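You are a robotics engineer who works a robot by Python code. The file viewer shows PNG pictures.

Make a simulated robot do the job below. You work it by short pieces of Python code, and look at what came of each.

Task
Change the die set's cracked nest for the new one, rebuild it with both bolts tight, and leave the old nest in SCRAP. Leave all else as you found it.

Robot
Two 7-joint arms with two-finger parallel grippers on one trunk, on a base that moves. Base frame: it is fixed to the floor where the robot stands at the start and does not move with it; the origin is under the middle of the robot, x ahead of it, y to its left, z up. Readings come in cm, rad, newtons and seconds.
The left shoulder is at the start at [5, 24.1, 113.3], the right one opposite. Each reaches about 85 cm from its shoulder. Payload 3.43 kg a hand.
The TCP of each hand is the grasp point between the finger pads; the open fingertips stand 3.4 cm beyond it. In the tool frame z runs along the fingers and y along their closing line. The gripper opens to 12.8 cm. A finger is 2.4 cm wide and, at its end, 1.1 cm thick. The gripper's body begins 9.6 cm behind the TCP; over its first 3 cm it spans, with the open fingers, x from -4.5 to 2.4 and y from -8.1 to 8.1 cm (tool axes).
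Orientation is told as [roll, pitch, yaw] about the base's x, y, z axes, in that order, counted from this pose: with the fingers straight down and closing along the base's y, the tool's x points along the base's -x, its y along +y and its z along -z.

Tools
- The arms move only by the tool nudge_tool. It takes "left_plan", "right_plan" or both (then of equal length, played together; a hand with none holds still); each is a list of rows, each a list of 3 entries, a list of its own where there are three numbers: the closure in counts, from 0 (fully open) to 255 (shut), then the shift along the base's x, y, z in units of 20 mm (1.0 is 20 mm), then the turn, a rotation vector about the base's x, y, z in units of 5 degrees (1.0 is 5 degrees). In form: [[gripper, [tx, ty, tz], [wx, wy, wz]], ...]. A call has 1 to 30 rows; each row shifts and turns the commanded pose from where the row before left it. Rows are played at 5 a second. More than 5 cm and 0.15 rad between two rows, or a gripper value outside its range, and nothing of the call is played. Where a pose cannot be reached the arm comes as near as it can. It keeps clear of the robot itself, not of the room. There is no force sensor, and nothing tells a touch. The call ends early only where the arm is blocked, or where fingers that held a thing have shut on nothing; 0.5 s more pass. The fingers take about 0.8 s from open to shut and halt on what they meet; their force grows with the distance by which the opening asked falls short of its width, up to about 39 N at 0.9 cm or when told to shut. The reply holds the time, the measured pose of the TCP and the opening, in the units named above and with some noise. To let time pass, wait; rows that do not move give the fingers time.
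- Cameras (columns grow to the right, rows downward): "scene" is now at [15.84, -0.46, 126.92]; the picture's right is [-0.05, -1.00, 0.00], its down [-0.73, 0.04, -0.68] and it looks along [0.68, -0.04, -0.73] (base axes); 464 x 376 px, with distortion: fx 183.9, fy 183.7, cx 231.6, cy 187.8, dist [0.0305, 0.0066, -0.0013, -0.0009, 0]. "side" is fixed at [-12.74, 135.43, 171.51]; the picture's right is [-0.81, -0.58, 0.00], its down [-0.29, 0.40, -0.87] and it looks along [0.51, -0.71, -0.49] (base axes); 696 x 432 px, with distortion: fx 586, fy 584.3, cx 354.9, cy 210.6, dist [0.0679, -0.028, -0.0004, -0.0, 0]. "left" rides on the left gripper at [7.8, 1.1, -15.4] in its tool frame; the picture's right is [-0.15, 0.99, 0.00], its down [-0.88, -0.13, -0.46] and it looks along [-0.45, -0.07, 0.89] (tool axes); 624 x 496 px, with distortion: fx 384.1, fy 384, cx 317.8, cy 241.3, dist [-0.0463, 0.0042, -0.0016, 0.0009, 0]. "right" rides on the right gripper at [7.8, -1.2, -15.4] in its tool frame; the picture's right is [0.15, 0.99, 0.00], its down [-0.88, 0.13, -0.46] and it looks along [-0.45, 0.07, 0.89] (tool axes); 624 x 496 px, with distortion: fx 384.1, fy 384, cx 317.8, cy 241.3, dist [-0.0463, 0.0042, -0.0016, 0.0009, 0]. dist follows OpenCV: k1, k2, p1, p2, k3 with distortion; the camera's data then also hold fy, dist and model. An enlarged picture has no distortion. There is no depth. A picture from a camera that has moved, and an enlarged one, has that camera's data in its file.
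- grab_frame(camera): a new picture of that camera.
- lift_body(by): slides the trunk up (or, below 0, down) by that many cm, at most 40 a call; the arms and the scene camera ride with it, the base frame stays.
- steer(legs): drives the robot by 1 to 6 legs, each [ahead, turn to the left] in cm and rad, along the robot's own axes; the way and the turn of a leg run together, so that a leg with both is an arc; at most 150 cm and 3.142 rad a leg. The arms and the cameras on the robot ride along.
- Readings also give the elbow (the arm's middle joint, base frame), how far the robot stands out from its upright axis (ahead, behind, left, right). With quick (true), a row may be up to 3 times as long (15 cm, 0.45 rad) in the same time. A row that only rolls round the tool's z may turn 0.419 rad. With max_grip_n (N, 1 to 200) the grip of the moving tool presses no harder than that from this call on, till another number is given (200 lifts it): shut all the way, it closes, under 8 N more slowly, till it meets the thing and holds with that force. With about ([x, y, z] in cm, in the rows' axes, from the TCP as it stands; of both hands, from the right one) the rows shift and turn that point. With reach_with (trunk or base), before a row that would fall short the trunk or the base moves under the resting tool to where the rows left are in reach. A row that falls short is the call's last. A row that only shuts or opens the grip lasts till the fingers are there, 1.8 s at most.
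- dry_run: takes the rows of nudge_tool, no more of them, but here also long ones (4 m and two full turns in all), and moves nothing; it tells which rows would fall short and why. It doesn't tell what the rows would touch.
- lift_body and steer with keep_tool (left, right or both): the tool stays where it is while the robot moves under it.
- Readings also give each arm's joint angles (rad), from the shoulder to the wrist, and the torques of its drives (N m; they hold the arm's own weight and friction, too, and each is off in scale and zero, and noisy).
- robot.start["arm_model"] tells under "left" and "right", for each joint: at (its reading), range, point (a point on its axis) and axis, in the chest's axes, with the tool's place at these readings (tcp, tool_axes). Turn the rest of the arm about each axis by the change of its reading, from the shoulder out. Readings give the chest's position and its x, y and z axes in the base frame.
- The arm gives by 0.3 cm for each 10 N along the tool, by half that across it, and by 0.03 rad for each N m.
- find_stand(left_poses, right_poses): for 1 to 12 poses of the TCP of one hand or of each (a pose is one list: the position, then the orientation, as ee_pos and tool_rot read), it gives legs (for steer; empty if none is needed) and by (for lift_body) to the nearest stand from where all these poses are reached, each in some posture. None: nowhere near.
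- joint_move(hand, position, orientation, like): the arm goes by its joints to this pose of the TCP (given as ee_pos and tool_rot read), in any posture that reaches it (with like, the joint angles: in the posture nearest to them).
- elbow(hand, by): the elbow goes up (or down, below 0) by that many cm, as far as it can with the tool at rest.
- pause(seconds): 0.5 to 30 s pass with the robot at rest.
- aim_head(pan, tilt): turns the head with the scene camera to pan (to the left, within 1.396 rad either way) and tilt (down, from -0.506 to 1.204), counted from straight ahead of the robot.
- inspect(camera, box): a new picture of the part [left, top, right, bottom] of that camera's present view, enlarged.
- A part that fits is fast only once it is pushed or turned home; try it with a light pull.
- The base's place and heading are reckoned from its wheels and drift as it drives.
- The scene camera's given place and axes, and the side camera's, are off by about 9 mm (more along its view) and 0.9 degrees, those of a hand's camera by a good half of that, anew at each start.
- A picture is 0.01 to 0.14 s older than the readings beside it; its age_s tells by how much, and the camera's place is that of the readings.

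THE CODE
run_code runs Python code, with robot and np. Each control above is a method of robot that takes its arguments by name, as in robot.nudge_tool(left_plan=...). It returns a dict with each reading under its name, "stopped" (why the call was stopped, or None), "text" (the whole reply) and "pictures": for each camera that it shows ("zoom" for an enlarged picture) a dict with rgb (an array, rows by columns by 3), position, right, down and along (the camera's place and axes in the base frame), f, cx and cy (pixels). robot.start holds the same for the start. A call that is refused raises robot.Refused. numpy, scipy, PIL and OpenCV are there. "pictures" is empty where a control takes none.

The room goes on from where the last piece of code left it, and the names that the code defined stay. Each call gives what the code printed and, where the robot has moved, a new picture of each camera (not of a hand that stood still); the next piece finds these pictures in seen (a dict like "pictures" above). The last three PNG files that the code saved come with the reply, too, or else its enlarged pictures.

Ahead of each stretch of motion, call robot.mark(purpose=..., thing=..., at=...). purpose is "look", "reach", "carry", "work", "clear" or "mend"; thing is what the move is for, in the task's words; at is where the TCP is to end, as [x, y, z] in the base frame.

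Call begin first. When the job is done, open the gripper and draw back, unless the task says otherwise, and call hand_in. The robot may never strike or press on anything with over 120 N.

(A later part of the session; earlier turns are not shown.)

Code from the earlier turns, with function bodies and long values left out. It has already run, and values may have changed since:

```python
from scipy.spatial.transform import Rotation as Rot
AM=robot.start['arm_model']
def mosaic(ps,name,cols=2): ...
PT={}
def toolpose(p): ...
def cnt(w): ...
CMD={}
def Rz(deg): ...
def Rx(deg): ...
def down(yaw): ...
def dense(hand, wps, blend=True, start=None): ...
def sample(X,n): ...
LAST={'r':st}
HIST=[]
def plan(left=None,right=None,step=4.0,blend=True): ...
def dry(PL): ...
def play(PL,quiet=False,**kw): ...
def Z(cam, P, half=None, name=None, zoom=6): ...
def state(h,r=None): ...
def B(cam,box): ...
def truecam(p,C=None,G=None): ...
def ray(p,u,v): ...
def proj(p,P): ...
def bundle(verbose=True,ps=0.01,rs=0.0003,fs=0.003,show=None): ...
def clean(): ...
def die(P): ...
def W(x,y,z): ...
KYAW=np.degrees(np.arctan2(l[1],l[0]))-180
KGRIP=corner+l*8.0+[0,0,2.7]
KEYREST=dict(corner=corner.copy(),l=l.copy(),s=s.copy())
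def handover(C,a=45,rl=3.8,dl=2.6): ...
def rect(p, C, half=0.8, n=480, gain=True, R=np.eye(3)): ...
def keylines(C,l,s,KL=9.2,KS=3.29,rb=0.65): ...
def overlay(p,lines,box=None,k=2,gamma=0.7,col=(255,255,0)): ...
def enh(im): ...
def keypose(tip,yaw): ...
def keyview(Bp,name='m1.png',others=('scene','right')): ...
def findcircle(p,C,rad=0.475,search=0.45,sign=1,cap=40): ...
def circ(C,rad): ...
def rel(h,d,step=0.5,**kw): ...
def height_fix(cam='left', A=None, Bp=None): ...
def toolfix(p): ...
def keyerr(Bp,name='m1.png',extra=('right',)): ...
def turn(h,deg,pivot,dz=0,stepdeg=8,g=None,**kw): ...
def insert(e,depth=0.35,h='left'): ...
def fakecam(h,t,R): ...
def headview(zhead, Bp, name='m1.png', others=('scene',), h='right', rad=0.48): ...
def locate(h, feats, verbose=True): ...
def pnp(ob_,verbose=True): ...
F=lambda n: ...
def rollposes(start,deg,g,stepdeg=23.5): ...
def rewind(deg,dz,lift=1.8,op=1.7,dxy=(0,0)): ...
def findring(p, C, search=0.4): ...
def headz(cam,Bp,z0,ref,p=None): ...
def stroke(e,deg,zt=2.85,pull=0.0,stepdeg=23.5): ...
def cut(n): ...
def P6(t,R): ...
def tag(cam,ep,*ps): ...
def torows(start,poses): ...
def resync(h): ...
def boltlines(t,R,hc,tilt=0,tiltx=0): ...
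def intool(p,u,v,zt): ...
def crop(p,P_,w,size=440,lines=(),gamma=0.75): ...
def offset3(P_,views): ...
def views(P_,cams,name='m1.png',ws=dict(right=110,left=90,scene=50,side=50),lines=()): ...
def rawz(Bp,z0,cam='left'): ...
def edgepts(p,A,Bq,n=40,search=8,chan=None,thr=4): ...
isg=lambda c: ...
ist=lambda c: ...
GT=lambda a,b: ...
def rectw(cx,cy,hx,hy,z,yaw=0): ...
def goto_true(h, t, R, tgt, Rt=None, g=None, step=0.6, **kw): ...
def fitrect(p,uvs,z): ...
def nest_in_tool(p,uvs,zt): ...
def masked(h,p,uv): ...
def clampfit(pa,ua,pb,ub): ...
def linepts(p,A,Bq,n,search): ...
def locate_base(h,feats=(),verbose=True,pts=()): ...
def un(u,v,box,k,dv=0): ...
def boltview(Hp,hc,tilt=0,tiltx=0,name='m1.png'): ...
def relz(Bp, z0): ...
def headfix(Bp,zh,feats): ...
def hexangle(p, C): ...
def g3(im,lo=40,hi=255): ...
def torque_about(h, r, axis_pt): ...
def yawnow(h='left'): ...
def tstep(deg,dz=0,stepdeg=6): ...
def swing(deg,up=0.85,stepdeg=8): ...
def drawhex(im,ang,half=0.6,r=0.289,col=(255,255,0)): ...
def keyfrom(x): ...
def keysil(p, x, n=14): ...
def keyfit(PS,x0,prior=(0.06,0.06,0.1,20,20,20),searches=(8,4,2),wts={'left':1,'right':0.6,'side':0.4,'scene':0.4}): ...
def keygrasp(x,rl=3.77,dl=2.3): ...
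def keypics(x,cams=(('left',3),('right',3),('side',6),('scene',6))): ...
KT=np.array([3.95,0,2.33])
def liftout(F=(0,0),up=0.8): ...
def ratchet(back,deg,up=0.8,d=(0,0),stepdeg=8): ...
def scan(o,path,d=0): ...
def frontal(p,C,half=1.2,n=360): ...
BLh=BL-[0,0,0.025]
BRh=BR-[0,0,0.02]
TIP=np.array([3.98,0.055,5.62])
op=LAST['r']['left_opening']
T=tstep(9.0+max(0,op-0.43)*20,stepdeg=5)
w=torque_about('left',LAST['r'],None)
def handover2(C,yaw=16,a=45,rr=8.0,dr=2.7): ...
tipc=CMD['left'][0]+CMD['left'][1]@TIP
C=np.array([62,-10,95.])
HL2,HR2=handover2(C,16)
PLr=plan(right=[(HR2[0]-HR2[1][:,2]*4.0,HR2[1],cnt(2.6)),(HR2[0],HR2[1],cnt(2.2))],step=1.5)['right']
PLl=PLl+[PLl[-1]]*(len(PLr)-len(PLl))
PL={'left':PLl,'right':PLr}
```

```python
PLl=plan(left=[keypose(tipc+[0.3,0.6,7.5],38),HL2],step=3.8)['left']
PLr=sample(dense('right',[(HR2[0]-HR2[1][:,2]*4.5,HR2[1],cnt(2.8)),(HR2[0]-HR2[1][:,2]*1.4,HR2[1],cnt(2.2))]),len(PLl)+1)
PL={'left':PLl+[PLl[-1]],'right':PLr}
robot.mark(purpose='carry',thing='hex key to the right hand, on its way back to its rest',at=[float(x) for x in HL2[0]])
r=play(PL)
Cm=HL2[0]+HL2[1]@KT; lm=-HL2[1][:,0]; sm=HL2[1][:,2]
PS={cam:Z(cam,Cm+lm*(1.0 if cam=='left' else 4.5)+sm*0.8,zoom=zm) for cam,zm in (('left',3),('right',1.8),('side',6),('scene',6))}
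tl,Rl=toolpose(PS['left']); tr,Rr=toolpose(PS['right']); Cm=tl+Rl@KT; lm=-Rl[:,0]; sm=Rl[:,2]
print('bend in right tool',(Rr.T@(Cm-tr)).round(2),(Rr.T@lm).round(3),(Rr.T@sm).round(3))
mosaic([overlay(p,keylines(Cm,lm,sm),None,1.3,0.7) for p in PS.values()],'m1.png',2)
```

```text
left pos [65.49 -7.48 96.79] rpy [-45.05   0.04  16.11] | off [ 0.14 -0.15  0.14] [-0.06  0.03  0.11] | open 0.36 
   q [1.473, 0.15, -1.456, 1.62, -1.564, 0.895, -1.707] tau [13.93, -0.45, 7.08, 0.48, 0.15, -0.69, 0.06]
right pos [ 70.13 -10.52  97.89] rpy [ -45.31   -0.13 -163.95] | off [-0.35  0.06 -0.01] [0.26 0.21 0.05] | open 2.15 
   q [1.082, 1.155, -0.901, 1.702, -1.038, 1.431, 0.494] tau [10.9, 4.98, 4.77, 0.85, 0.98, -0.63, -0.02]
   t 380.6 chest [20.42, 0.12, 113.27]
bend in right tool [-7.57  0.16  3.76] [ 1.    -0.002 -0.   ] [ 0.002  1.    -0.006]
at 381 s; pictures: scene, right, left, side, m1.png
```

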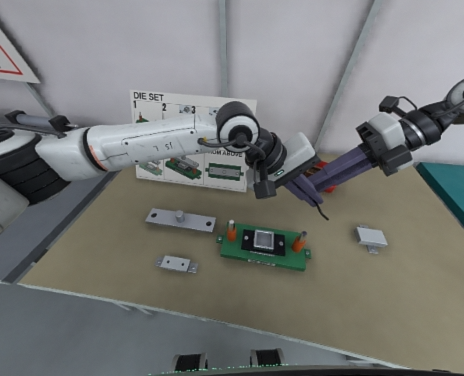

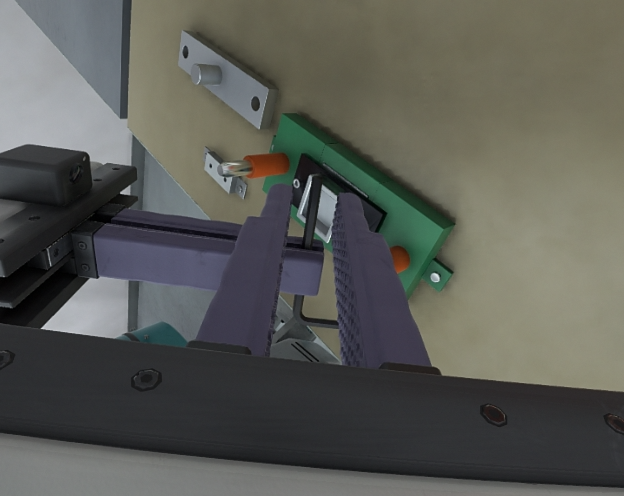

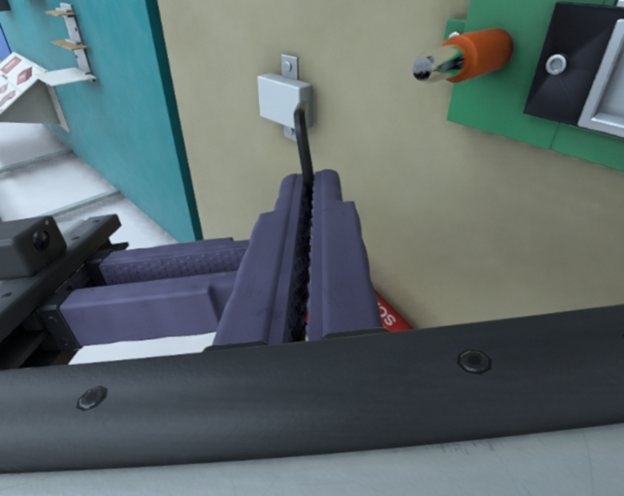

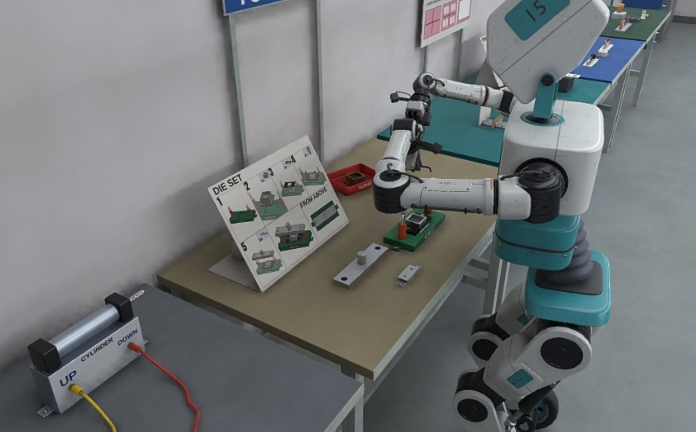

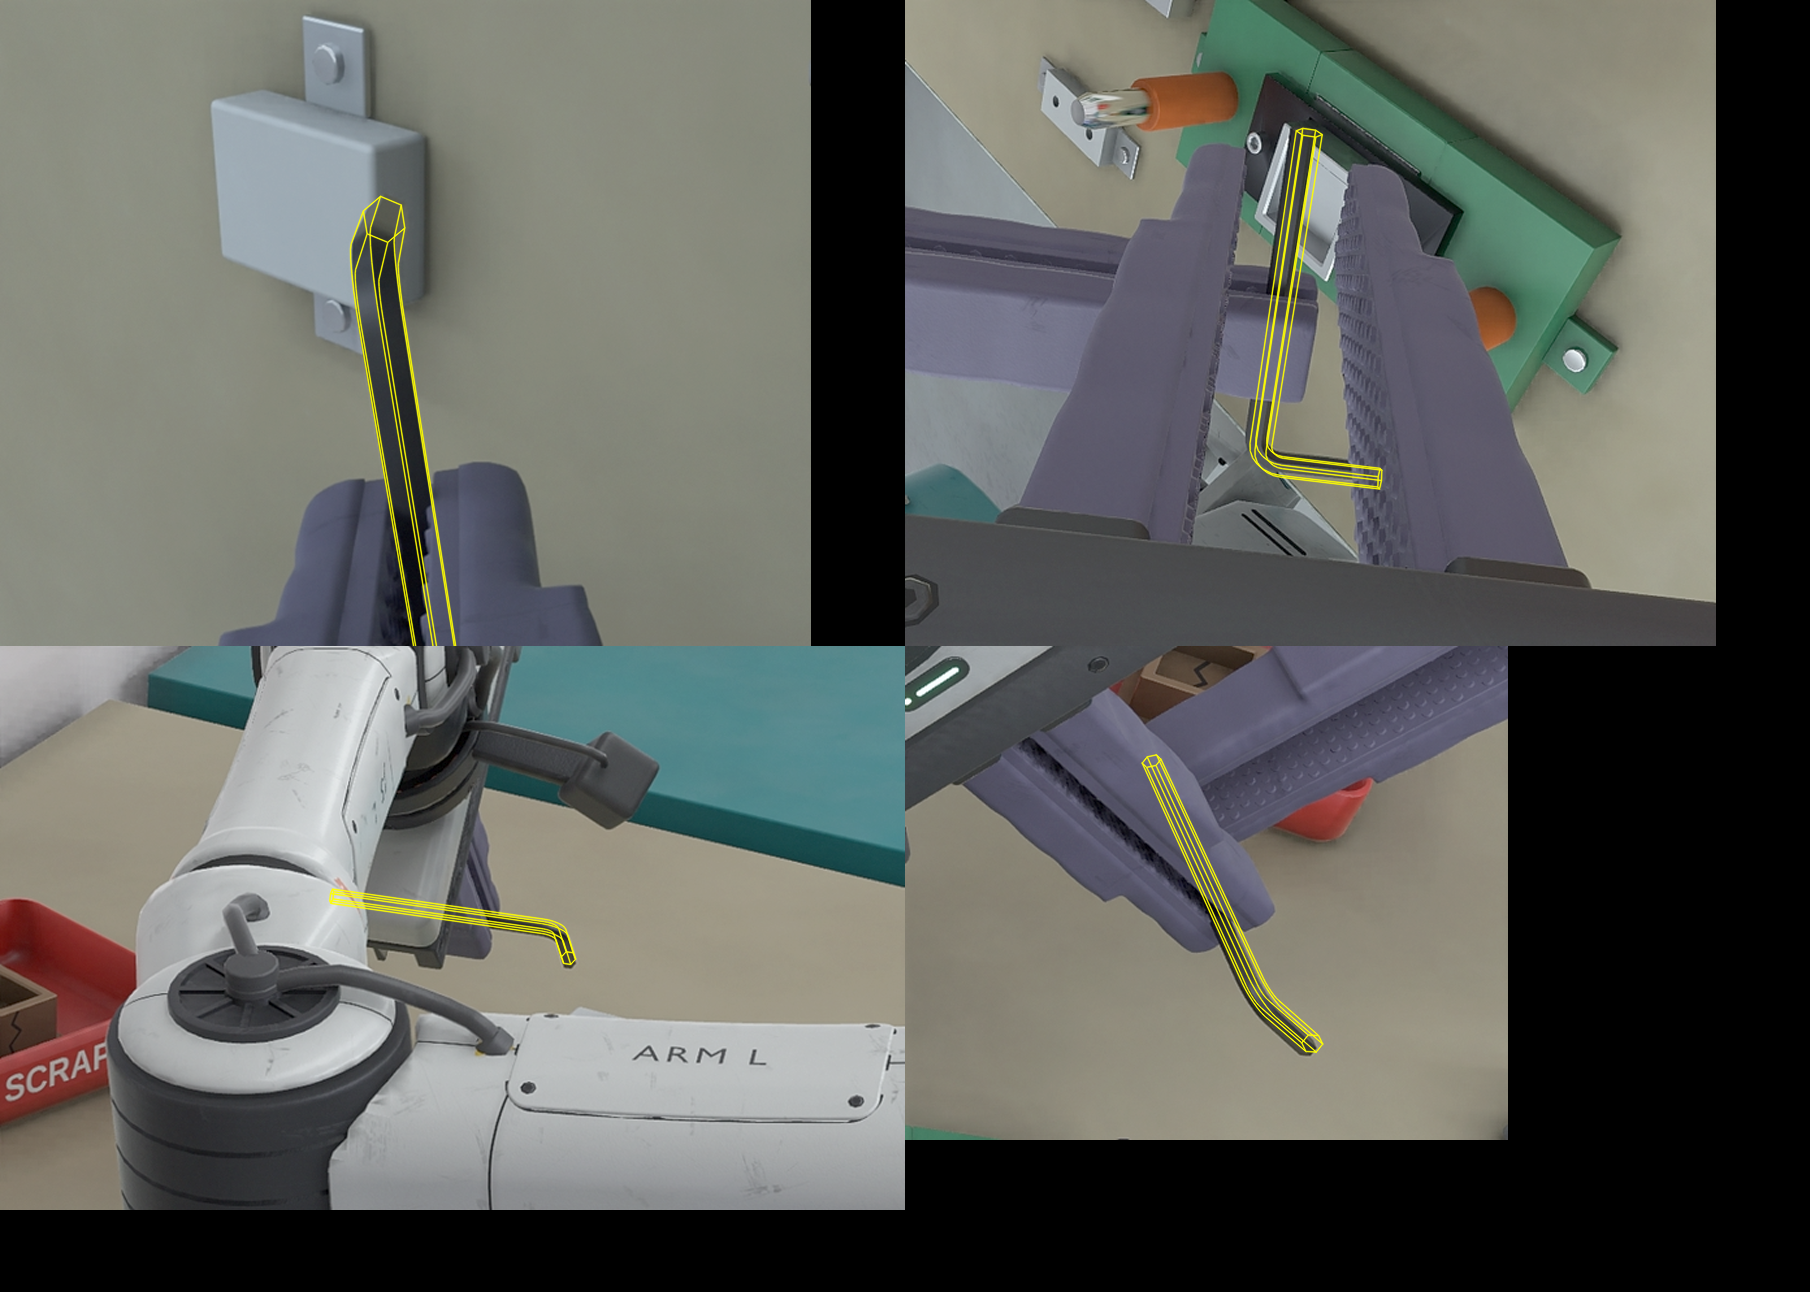

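```python
RR_=CMD['right'][1]; tgt=CMD['right'][0]+RR_@np.array([0.35,0.06,1.2])
robot.mark(purpose='reach',thing='hex key (take it over with the right hand)',at=[float(x) for x in tgt])
PL=plan(right=[(tgt,None,cnt(1.8))],step=0.7); PL['right']+=[(tgt,RR_,255)]
r=play(PL); print(r['left_opening'],r['left_joint torques'])
PS={cam:Z(cam,Cm+lm*(1.0 if cam=='left' else 4.5)+sm*0.8,zoom=zm) for cam,zm in (('left',3),('right',1.8),('scene',6))}
tl,Rl=toolpose(PS['left']); tr,Rr=toolpose(PS['right']); Cm=tl+Rl@KT; lm=-Rl[:,0]; sm=Rl[:,2]
print('bend in right tool',(Rr.T@(Cm-tr)).round(2),(Rr.T@lm).round(3),(Rr.T@sm).round(3))
mosaic([overlay(p,keylines(Cm,lm,sm),None,1.0,0.7) for p in PS.values()],'m1.png',3)
```

```text
right pos [70.28 -9.71 97.05] rpy [ -45.31    0.01 -163.97] | off [-0.33 -0.    0.04] [0.3  0.08 0.03] | open 0.46 
   q [1.073, 1.131, -0.911, 1.698, -1.059, 1.408, 0.497] tau [11.25, 3.59, 5.04, 0.52, 0.79, -0.6, 0.0]
   t 381.8 chest [20.42, 0.12, 113.27]
0.36 [13.45, -0.54, 7.18, 0.77, 0.11, -0.74, 0.05]
bend in right tool [-7.93  0.07  2.63] [1.    0.001 0.002] [-0.001  1.    -0.005]
at 382 s; pictures: scene, right, side, m1.png
```

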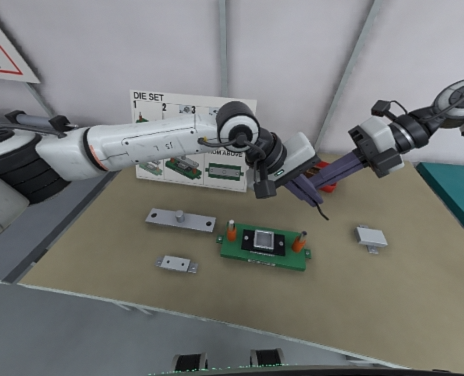

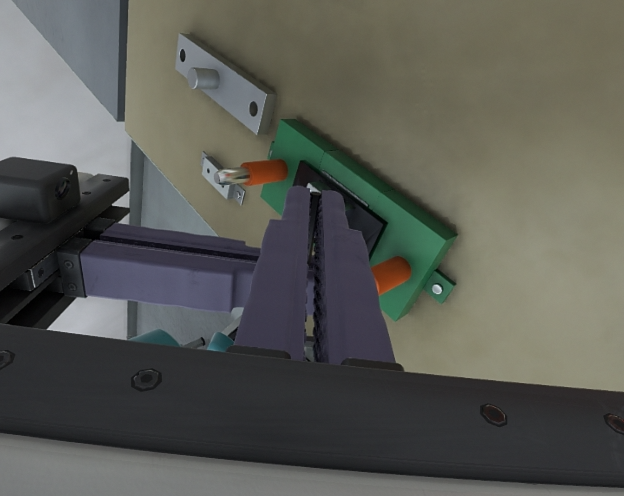

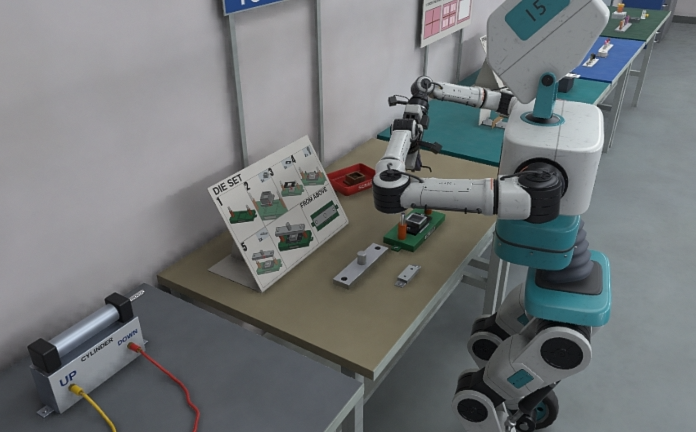

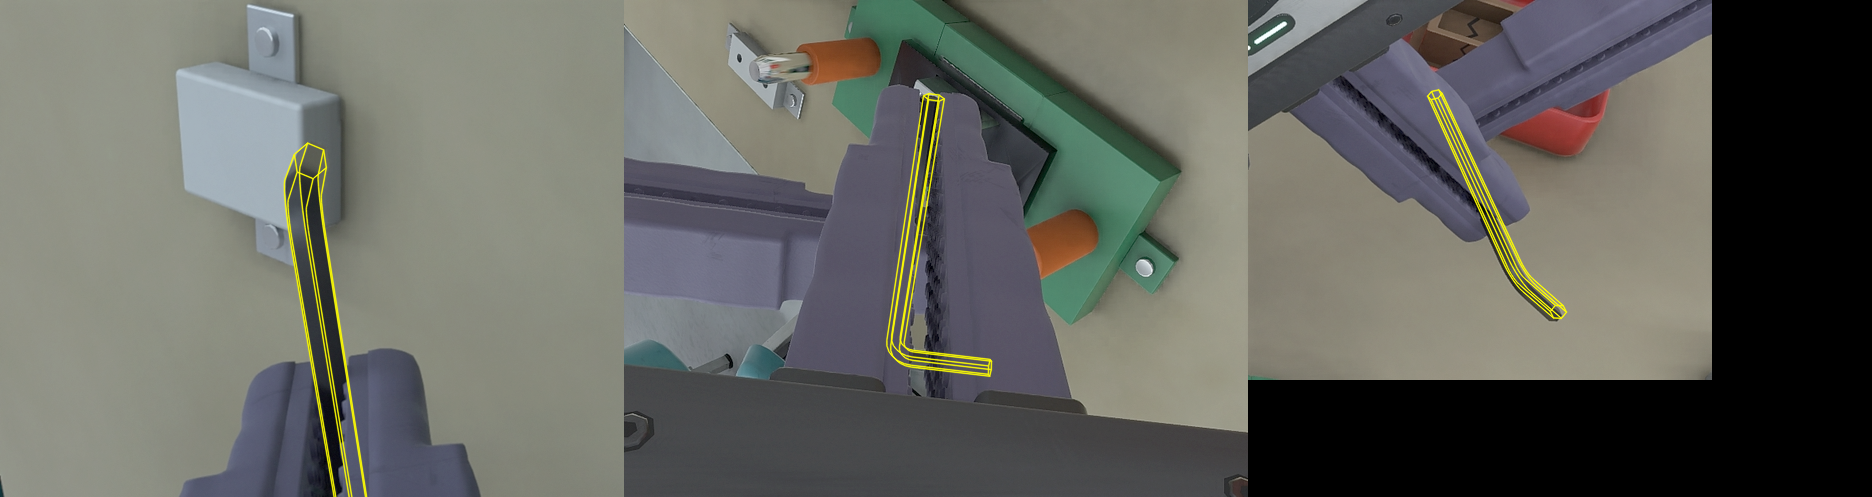

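```python
def jac(h,q,pt_tool=np.zeros(3)):
    m=AM[h]; R=np.eye(3);t=np.zeros(3);ax=[];pt=[]
    for i in range(7):
        a=np.array(m['axis'][i]);p=np.array(m['point'][i]);ax.append(R@a);pt.append(R@p+t)
        Ri=Rot.from_rotvec(a*(q[i]-m['at'][i])).as_matrix();t=R@(p-Ri@p)+t;R=R@Ri
    tip=R@np.array(m['tcp'])+t+R@np.array(m['tool_axes']).T@pt_tool
    return np.array([np.cross(ax[i],(tip-pt[i])/100) for i in range(7)])
for i in range(0,7):
    h=HIST[i]; print(i,h['t'],h['left_ee_pos'],h['left_opening'],h['left_joint angles'],h['left_joint torques'],jac('left',h['left_joint angles'])[:,2].round(2))
print(HIST[4]['text'][:600])
print({k:np.round(v_,2) for k,v_ in PT.items() if k[0] in 'pq' or 'knob' in k})
K=np.array(PT['qknob'])
ps={c:Z(c,K-[0,0,2],zoom=z) for c,z in (('side',6),('scene',5),('right',4))}
mosaic([p['rgb'] for p in ps.values()],'m1.png',3)
```

```text
0 5.3 [60.44, 0.52, 95.48] 5.4 [1.73, 0.255, -1.567, 1.731, -1.414, 1.592, -1.606] [13.31, 0.38, 6.27, -1.11, -0.01, 0.07, -0.02] [ 0.35  0.04  0.31 -0.05 -0.    0.    0.  ]
1 6.9 [60.24, 0.46, 90.45] 3.7 [1.648, 0.253, -1.632, 1.751, -1.506, 1.517, -1.588] [12.94, 0.06, 6.13, -0.51, -0.03, 0.02, 0.04] [ 0.35  0.02  0.32 -0.02 -0.    0.    0.  ]
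2 7.5 [60.23, 0.47, 90.44] 2.42 [1.648, 0.253, -1.634, 1.751, -1.504, 1.517, -1.588] [13.43, 0.08, 6.5, -0.42, 0.02, -0.07, 0.03] [ 0.35  0.02  0.32 -0.02  0.    0.   -0.  ]
3 9.8 [60.18, 0.44, 96.01] 2.42 [1.745, 0.253, -1.567, 1.735, -1.395, 1.592, -1.599] [15.54, 0.86, 7.86, -1.52, 0.0, 0.07, -0.04] [ 0.35  0.04  0.31 -0.05  0.    0.   -0.  ]
4 12.2 [62.69, 29.8, 91.86] 0.01 [1.667, 1.098, -1.618, 1.944, -1.513, 1.59, -2.238] [10.83, -0.99, 6.3, -0.07, -0.07, 0.15, 0.07] [ 0.37 -0.01  0.31 -0.02  0.   -0.   -0.  ]
5 13.4 [62.69, 29.78, 91.86] 0.01 [1.667, 1.098, -1.616, 1.944, -1.513, 1.59, -2.236] [10.5, -0.77, 6.16, -0.19, 0.0, 0.07, 0.01] [ 0.37 -0.01  0.31 -0.02  0.   -0.   -0.  ]
6 14.4 [62.7, 29.78, 91.86] 0.01 [1.667, 1.098, -1.616, 1.944, -1.513, 1.59, -2.236] [10.54, -0.33, 6.18, -0.31, 0.01, 0.09, 0.0] [ 0.37 -0.01  0.31 -0.02  0.   -0.   -0.  ]
t: 12.2
left_ee_pos: [62.69, 29.8, 91.86]
left_tool_rot: [-0.003, 0.002, 0.059]
left_opening: 0.01
left_joint angles: [1.667, 1.098, -1.618, 1.944, -1.513, 1.59, -2.238]
left_joint torques: [10.83, -0.99, 6.3, -0.07, -0.07, 0.15, 0.07]
left_elbow: [41.23, 50.94, 114.53]
right_ee_pos: [68.19, -23.47, 89.22]
right_tool_rot: [-0.001, 0.002, -1.51]
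right_opening: 3.48
right_joint angles: [1.452, 0.834, -1.431, 1.73, -1.639, 1.634, -0.742]
right_joint torques: [13.65, -0.28, 4.82, 0.45, -0.01, 0.1, 0.07]
right_elbow: [48.08, -45.61, 110.98]
left joints allow a turn about the tool's z of: [0.698, -5
{'knob': array([60.2 ,  0.34, 89.72]), 'pBL': array([62.  , 10.92, 86.64]), 'pBR': array([63.24, -9.95, 86.64]), 'pFL': array([57.11, 10.63, 86.63]), 'pFLb': array([57.09, 10.63, 85.17]), 'pFR': array([ 58.34, -10.24,  86.63]), 'postL': array([59.67,  9.11, 88.45]), 'postR': array([60.7 , -8.43, 88.47]), 'qBL': array([64.27, 36.36, 79.63]), 'qBR': array([65.44, 15.44, 79.64]), 'qFL': array([59.33, 36.05, 79.64]), 'qFR': array([60.5 , 15.18, 79.64]), 'qknob': array([62.42, 25.66, 82.72])}
at 382 s; pictures: none, as the robot has not moved
```

```python
KR=np.array([-7.93,0.0,2.68]); Rk=down(KYAW); KPUT=KEYREST['corner']-Rk@KR; print(KPUT,KGRIP)
K=np.array(PT['qknob']); QY=np.degrees(np.arctan2(*(-(np.array(PT['qFL'])+PT['qBL']-PT['qFR']-PT['qBR'])[[0]]),(np.array(PT['qFL'])+PT['qBL']-PT['qFR']-PT['qBR'])[1])); print('plate yaw',QY)
robot.mark(purpose='clear',thing='hex key (left hand lets go)',at=[float(x) for x in CMD['left'][0]-CMD['left'][1][:,2]*3])
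pl,Rl_,_=CMD['left']; g=cnt(2.6)
r=play({'left':[(pl,Rl_,g)]})
PLl=plan(left=[(pl-Rl_[:,2]*3.5,None,g),((63,19,95.0),down(QY),cnt(4.6)),(K+[-0.08,0,7.5],down(QY),cnt(4.6)),(K+[-0.08,0,4.4],down(QY),cnt(4.6))],step=4.0)['left']
pr,Rr_,_=CMD['right']
PLr=plan(right=[((68.5,-20,92),Rx(18)@down(-125)),(KPUT+[0.1,0,4],Rk),(KPUT+[0.1,0,1.0],Rk)],step=3.8)['right']
PLr=[tuple(CMD['right'])]*2+PLr; n=max(len(PLl),len(PLr)); print(len(PLl),len(PLr))
PLl=sample(dense('left',[(pl-Rl_[:,2]*3.5,None,g),((63,19,95.0),down(QY),cnt(4.6)),(K+[-0.08,0,7.5],down(QY),cnt(4.6)),(K+[-0.08,0,4.4],down(QY),cnt(4.6))]),n)
PL={'left':PLl,'right':PLr}; dry(PL); print(r['right_opening'])
for a,b in zip(PLl,PLr): print((a[0]+a[1][:,2]*3.4).round(1),round(a[2]),(b[0]+b[1]@KR).round(1),(b[0]+b[1]@(KR+[0,3.3,0])).round(1))
```

```text
[ 68.0545 -23.6942  83.0345] [ 68.0499 -23.6244  83.0545]
plate yaw 3.204514239148739
left pos [65.48 -7.49 96.77] rpy [-44.99   0.13  16.07] | off [ 0.14 -0.16  0.13] [-0.03  0.13  0.07] | open 2.57 
   q [1.473, 0.148, -1.456, 1.618, -1.562, 0.897, -1.709] tau [13.97, -0.07, 7.02, 0.94, 0.04, -0.76, 0.07]
   t 382.6 chest [20.42, 0.12, 113.27]
12 17
17 rows; every row is in reach
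0.46
[65.8 -8.8 95.1] 203 [ 62.5 -10.1  95.1] [ 63.1 -12.3  92.8]
[65.4 -7.1 96.2] 202 [ 62.5 -10.1  95.1] [ 63.1 -12.3  92.8]
[65.1 -4.4 96.1] 199 [ 62.4 -11.2  94.4] [ 63.2 -13.5  92.2]
[64.8 -1.8 95.5] 195 [ 62.4 -13.1  93.3] [ 63.5 -15.4  91.3]
[64.6  0.8 94.9] 191 [ 62.5 -15.3  92.1] [ 63.9 -17.6  90.2]
[64.3  3.5 94.4] 187 [ 62.6 -17.6  90.9] [ 64.4 -19.8  89.3]
[64.1  6.2 93.8] 183 [ 62.9 -19.8  89.9] [ 65.  -21.9  88.5]
[63.8  8.9 93.3] 179 [ 63.2 -22.   88.9] [ 65.6 -24.   87.8]
[63.6 11.6 92.8] 175 [ 63.7 -24.1  87.9] [ 66.2 -26.   87.2]
[63.4 14.3 92.4] 170 [ 64.2 -25.9  87.2] [ 67.  -27.6  86.7]
[63.2 17.  91.9] 166 [ 64.9 -27.2  86.6] [ 67.9 -28.6  86.2]
[62.9 19.5 91.1] 164 [ 65.7 -28.4  86. ] [ 68.8 -29.4  85.7]
[62.7 21.6 89.7] 163 [ 66.5 -29.4  85.5] [ 69.7 -30.1  85.3]
[62.5 23.6 88.3] 163 [ 67.3 -30.4  85. ] [ 70.6 -30.7  84.9]
[62.4 25.3 86.5] 163 [ 68.2 -31.2  84.6] [ 71.5 -31.2  84.6]
[62.3 25.7 84.7] 163 [ 68.7 -31.6  82.8] [ 72.  -31.4  82.8]
[62.3 25.7 83.7] 163 [ 68.7 -31.6  81.4] [ 72.  -31.4  81.4]
at 383 s; pictures: scene, left, side
```

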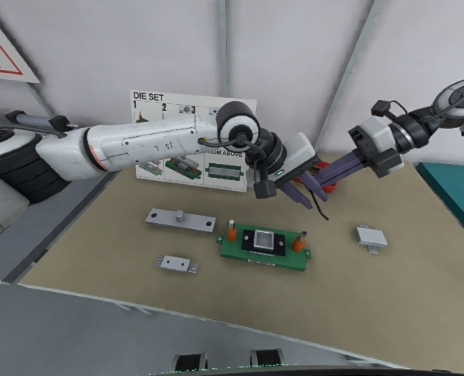

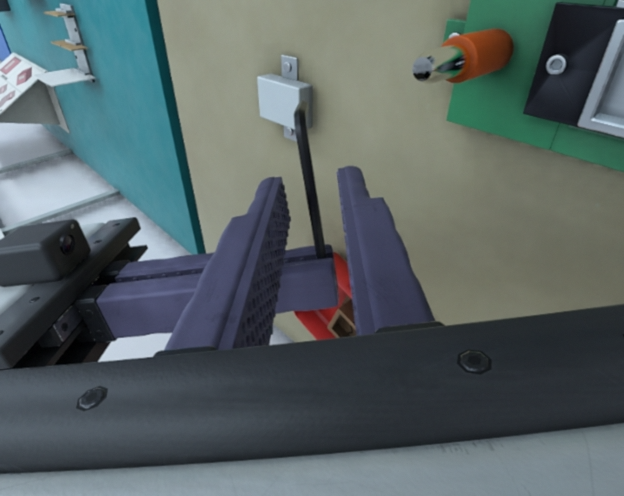

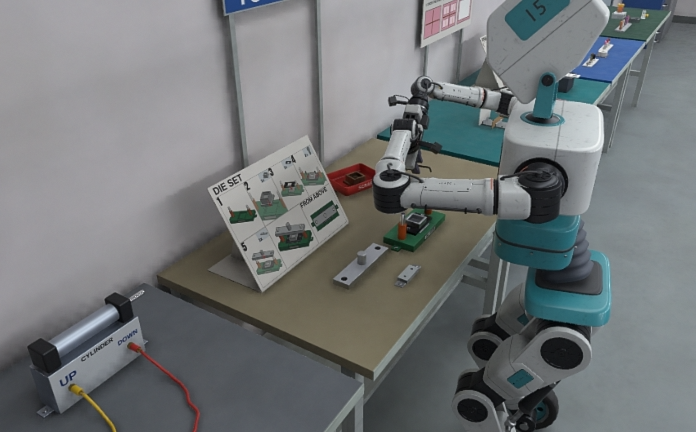

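```python
robot.mark(purpose='carry',thing='hex key back to its rest (left hand reaches for the top plate)',at=[float(x) for x in KPUT])
r=play(PL)
tr,Rr=state('right'); Cm=tr+Rr@KR; lm=Rr[:,0]; sm=Rr[:,1]; print(Cm,KEYREST)
PS={cam:Z(cam,Cm+lm*3.5+sm*0.8,zoom=zm) for cam,zm in (('right',1.8),('side',6),('scene',6))}
mosaic([overlay(p,keylines(Cm,lm,sm),None,1.0,0.7) for p in PS.values()],'m1.png',3)
print([k for k in PT])
```

```text
left pos [62.38 25.49 87.33] rpy [-0.18  0.15  3.41] | off [ 0.04 -0.18  0.22] [-0.19  0.14  0.21] | open 4.66 
   q [1.611, 0.564, -1.696, 1.676, -1.546, 1.464, -2.25] tau [13.65, -0.3, 6.14, -0.08, -0.07, -0.02, 0.01]
right pos [ 67.91 -23.88  83.9 ] rpy [  0.1    0.01 -86.36] | off [-0.25 -0.18 -0.13] [ 0.02 -0.1  -0.08] | open 0.46 
   q [0.958, 1.271, -1.056, 1.995, -1.758, 1.567, -0.681] tau [8.6, 6.06, 4.78, 1.22, 0.04, -0.11, 0.05]
   t 386.5 chest [20.42, 0.13, 113.3]
[ 68.4175 -31.789   81.2196] {'corner': array([ 68.569 , -31.6075,  80.3545]), 'l': array([-0.0649,  0.9979,  0.    ]), 's': array([0.9979, 0.0649, 0.    ])}
['bBLt', 'bFLb', 'bFLt', 'bFRb', 'bFRt', 'hc1', 'hc2', 'hole1', 'hole2', 'keytip', 'knob', 'pBL', 'pBR', 'pFL', 'pFLb', 'pFR', 'postL', 'postR', 'tabL', 'tabR', 'five', 'nfA', 'nfB', 'nfC', 'ntA', 'ntB', 'ntC', 'boltL', 'qBL', 'qBR', 'qFL', 'qFR', 'qknob', 'bBRt', 'boltR', 'cBL', 'cBR', 'cFL', 'cFR']
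at 386 s; pictures: scene, right, left, side
```

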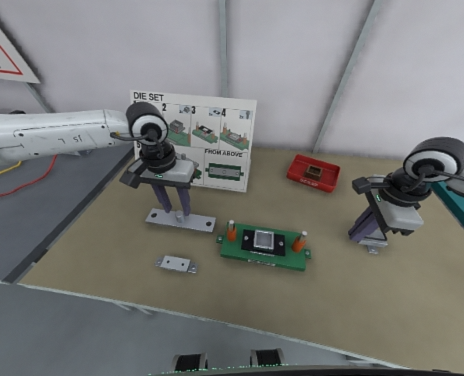

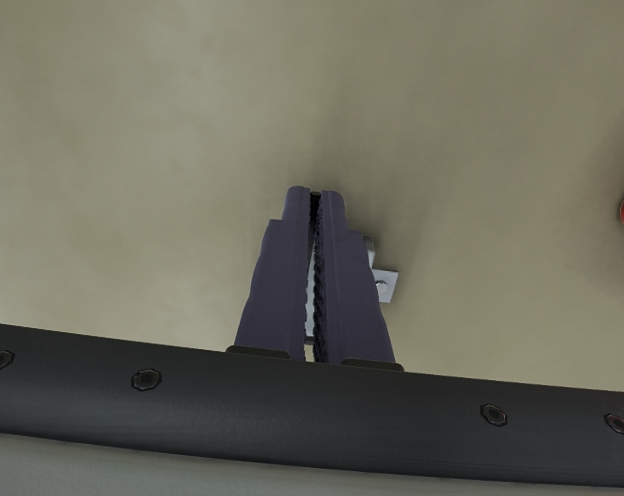

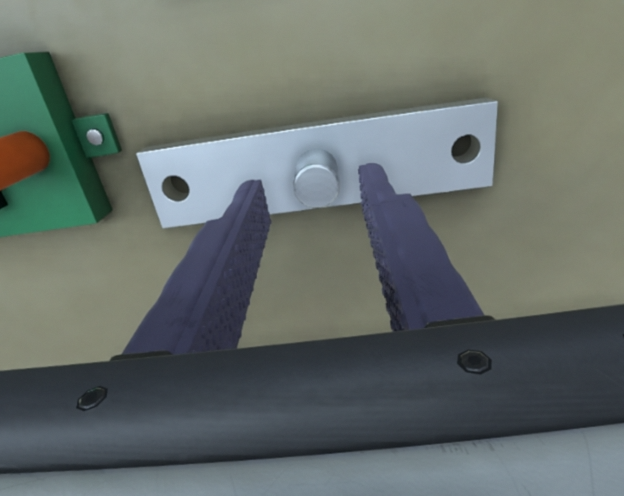

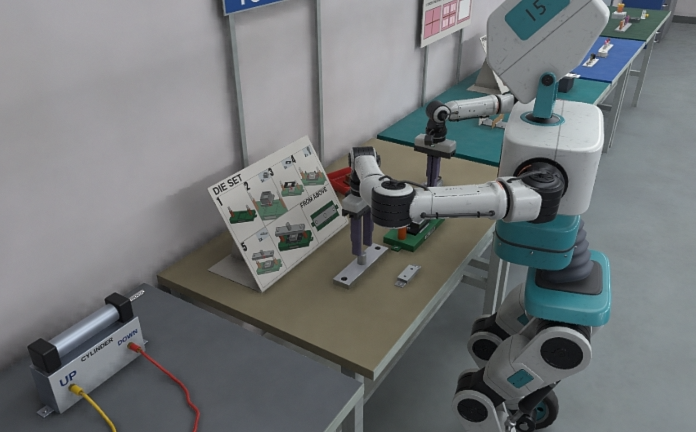

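```python
ims=[]
for p in (PS['side'],PS['scene']):
    u,v_=proj(p,Cm+lm*3+sm*1).astype(int); box=[max(u-130,0),max(v_-110,0),u+130,v_+110]
    ims.append(overlay(p,[],box,2.2,0.8))
    a=overlay(p,keylines(Cm,lm,sm)[0:4:3],box,2.2,0.8); b=overlay(p,keylines(KEYREST['corner'],KEYREST['l'],KEYREST['s'])[0:4:3],box,2.2,0.8,(255,0,0))
    ims.append(np.where((b!=ims[-1]).any(2,keepdims=True),b,a))
mosaic(ims,'m1.png',2)
p=Z('left',K,zoom=5); tl,Rl=toolpose(p)
for rad in (1.15,1.2,1.25): print(rad,findcircle(p,K,rad,0.35,1))
pw=B('left',[120,60,520,260]); Q=np.array([PT[k] for k in ('qFL','qFR','qBR','qBL','qFL')])
mosaic([overlay(p,[circ(K,1.2),circ(K-[0,0,3.08],1.2)],None,1.2,1),overlay(pw,[Q],None,1.4,1)],'m2.png',2)
```

```text
1.15 (array([62.3471, 25.586 , 82.7161]), np.float64(0.1669344472234202))
1.2 (array([62.3831, 25.7096, 82.7161]), np.float64(0.12787200362142684))
1.25 (array([62.4299, 25.6686, 82.7161]), np.float64(0.11517168386745548))
at 386 s; pictures: m1.png, m2.png
```

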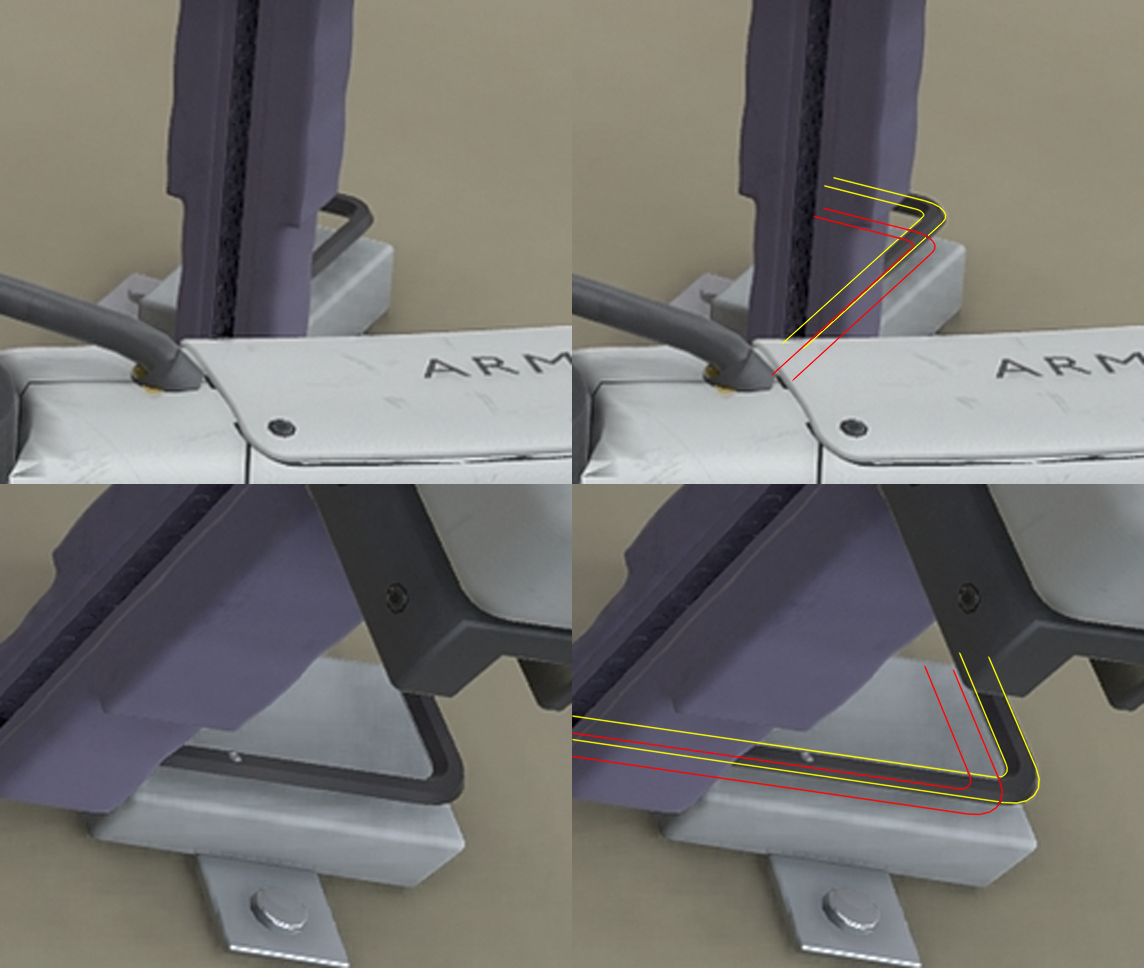

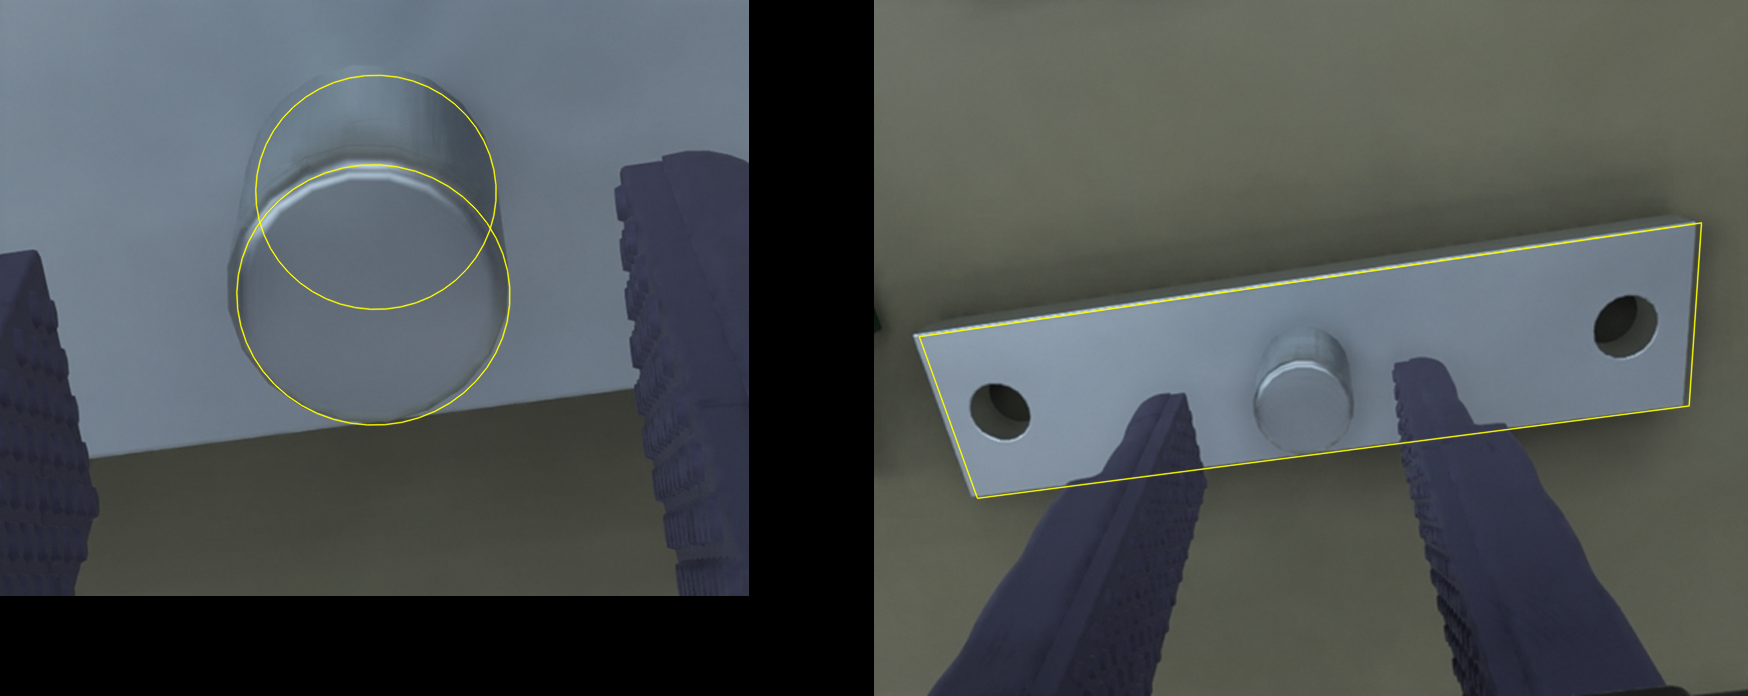

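```python
dr=KEYREST['corner']-Cm+[0.08,0.02,0.02]; dl_=np.array([62.40,25.58,83.38])-tl; print(dr,dl_)
PL=plan(left=[(CMD['left'][0]+dl_,None,cnt(3.6))],right=[(CMD['right'][0]+dr,None)],step=1.2)
r=play(PL)
tr,Rr=state('right'); Cm=tr+Rr@KR; lm=Rr[:,0]; sm=Rr[:,1]; print(Cm)
def restview():
    ims=[]
    for cam in ('side','scene'):
        c0=KEYREST['corner']+KEYREST['l']*3.5+KEYREST['s']; p=Z(cam,c0); u,v_=proj(p,c0).astype(int); box=[max(u-130,0),max(v_-110,0),u+130,v_+110]
        ims+=[overlay(p,[],box,2.0,0.8),overlay(p,keylines(KEYREST['corner'],KEYREST['l'],KEYREST['s'])[0:4:3],box,2.0,0.8,(255,0,0))]
    mosaic(ims,'m1.png',2)
restview()
p=Z('left',K,zoom=4); tl,Rl=toolpose(p); pw=B('left',[110,60,530,290])
mosaic([overlay(p,[circ(np.array([tl[0],tl[1],K[2]-0.1]),1.25)],None,1.2,1),overlay(pw,[Q],None,1.3,1)],'m2.png',2)
```

```text
[ 0.2315  0.2015 -0.845 ] [ 0.022   0.0949 -3.9531]
left pos [62.49 25.51 83.35] rpy [-0.05  0.05  3.36] | off [ 0.13 -0.24  0.19] [-0.05  0.05  0.16] | open 3.58 
   q [1.543, 0.552, -1.731, 1.655, -1.611, 1.4, -2.251] tau [14.09, 0.16, 6.42, 0.22, -0.07, 0.01, 0.0]
right pos [ 68.05 -23.61  83.14] rpy [  0.12   0.15 -86.41] | off [-0.33 -0.12 -0.05] [ 0.15 -0.11 -0.13] | open 0.46 
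   q [0.948, 1.258, -1.065, 1.981, -1.773, 1.555, -0.681] tau [9.85, 4.72, 4.86, 0.75, 0.04, 0.01, 0.01]
   t 387.8 chest [20.42, 0.12, 113.3]
[ 68.5556 -31.5181  80.4422]
at 388 s; pictures: scene, right, left, side, m1.png, m2.png
```

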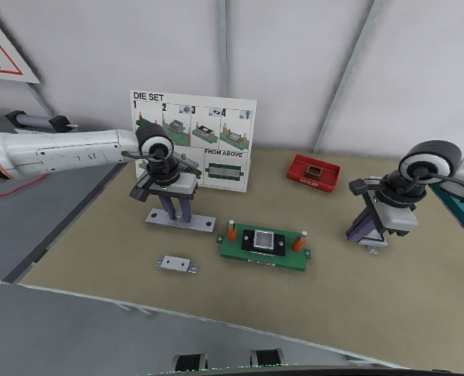

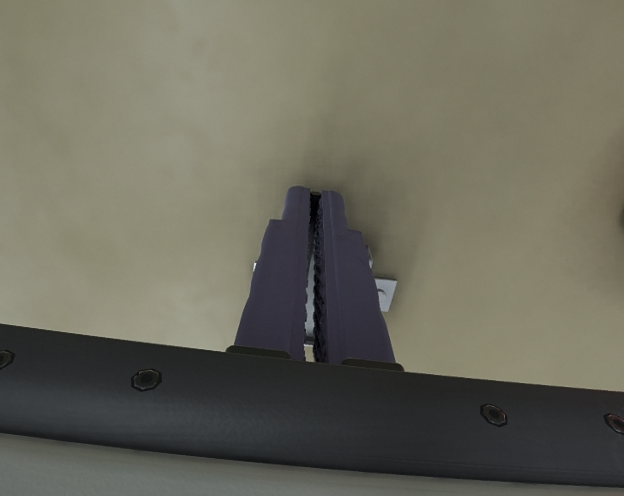

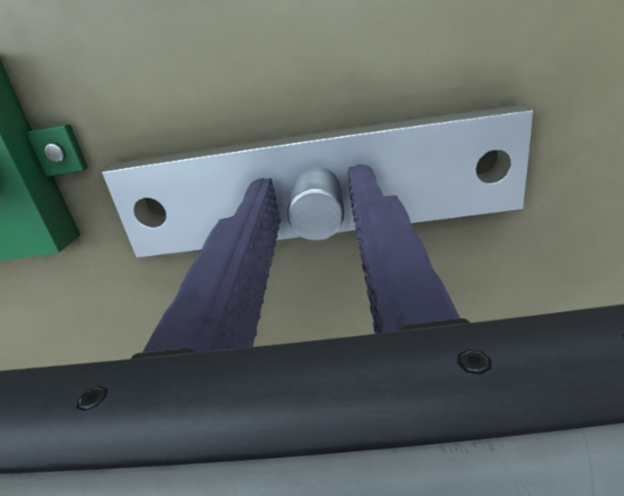

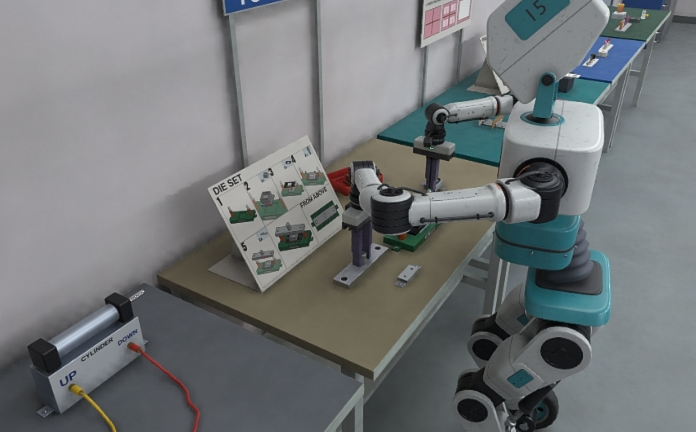

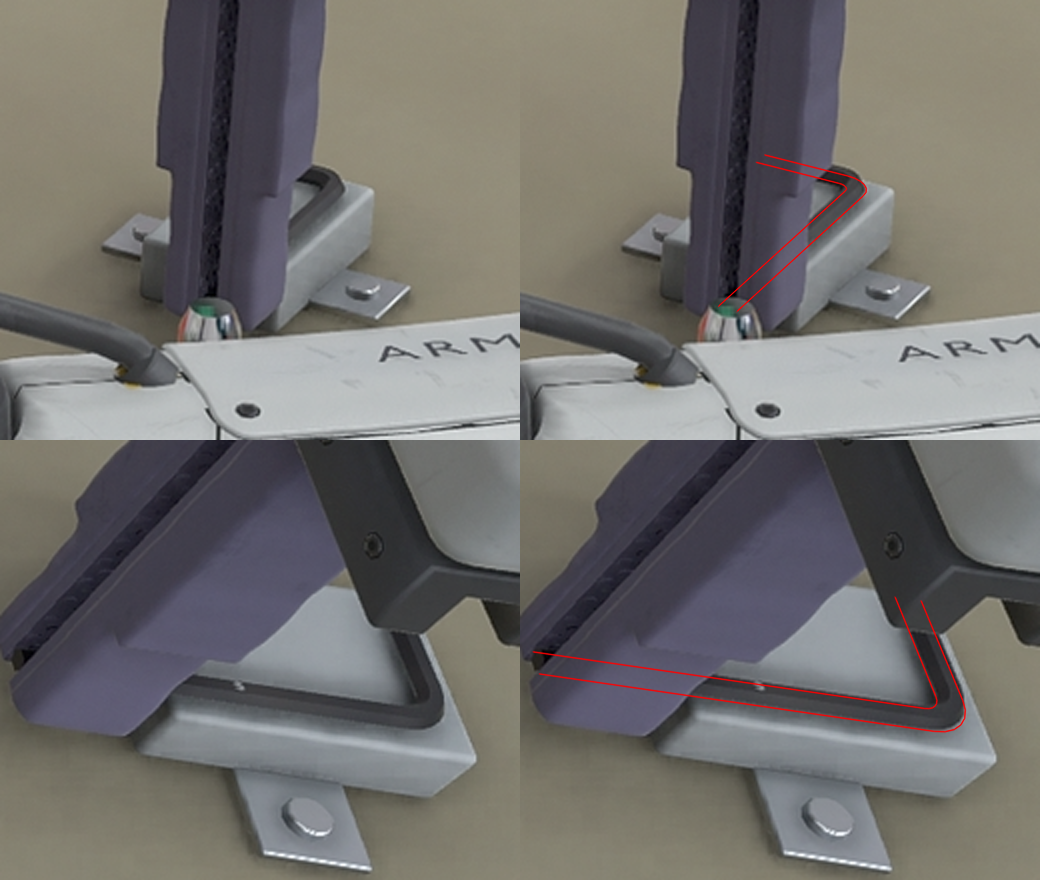

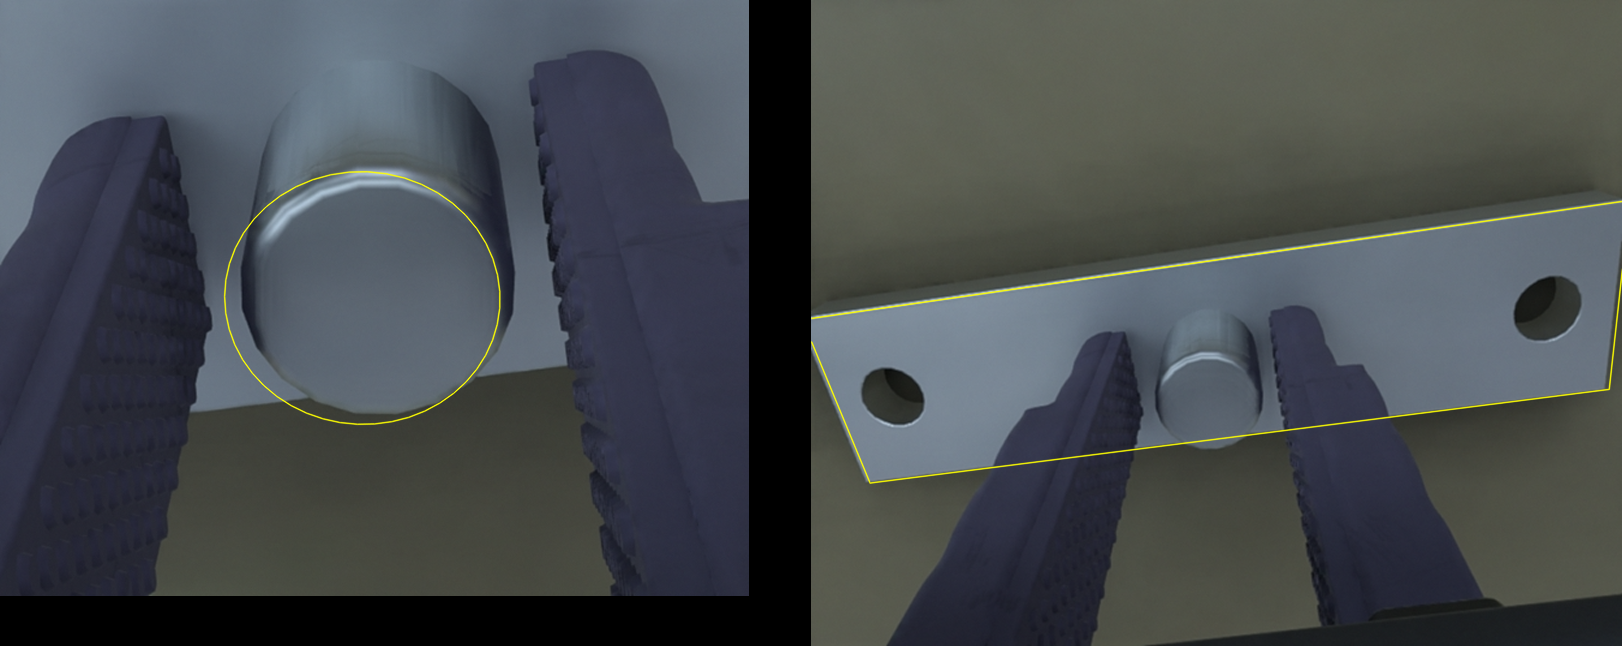

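```python
robot.mark(purpose='reach',thing='top plate knob (right hand lets the key go)',at=[62.4,25.62,83.35])
pl,Rl_,gl=CMD['left']; pr,Rr_,_=CMD['right']; pl=pl+[-0.05,0.11,0]
r=play({'left':[(pl,Rl_,cnt(3.2)),(pl,Rl_,255)],'right':[(pr,Rr_,cnt(1.6)),(pr,Rr_,cnt(2.4))]})
restview()
p=Z('left',K,zoom=4); tl,Rl=toolpose(p); pw=B('left',[90,60,550,290])
QT=(Q-tl)@Rl; print(QT.round(2))
mosaic([overlay(p,[circ(np.array([tl[0],tl[1],K[2]-0.1]),1.25)],None,1.2,1),overlay(pw,[Q],None,1.3,1)],'m2.png',2)
```

```text
left pos [62.38 25.72 83.25] rpy [0.   0.05 3.32] | off [ 0.07 -0.14  0.09] [0.   0.05 0.11] | open 2.46 
   q [1.543, 0.555, -1.731, 1.655, -1.611, 1.4, -2.253] tau [14.21, -0.1, 6.55, 0.83, 0.2, -0.18, 0.05]
right pos [ 68.14 -23.52  83.22] rpy [  0.03   0.04 -85.85] | off [-0.25 -0.03  0.04] [ 0.05 -0.03  0.43] | open 2.43 
   q [0.948, 1.258, -1.065, 1.981, -1.773, 1.555, -0.689] tau [9.62, 5.98, 4.83, 1.0, 0.04, 0.03, 0.05]
   t 388.5 chest [20.42, 0.14, 113.3]
[[  2.45  10.49   3.61]
 [  2.48 -10.42   3.62]
 [ -2.46 -10.44   3.61]
 [ -2.51  10.51   3.62]
 [  2.45  10.49   3.61]]
at 389 s; pictures: scene, right, left, side, m1.png, m2.png
```

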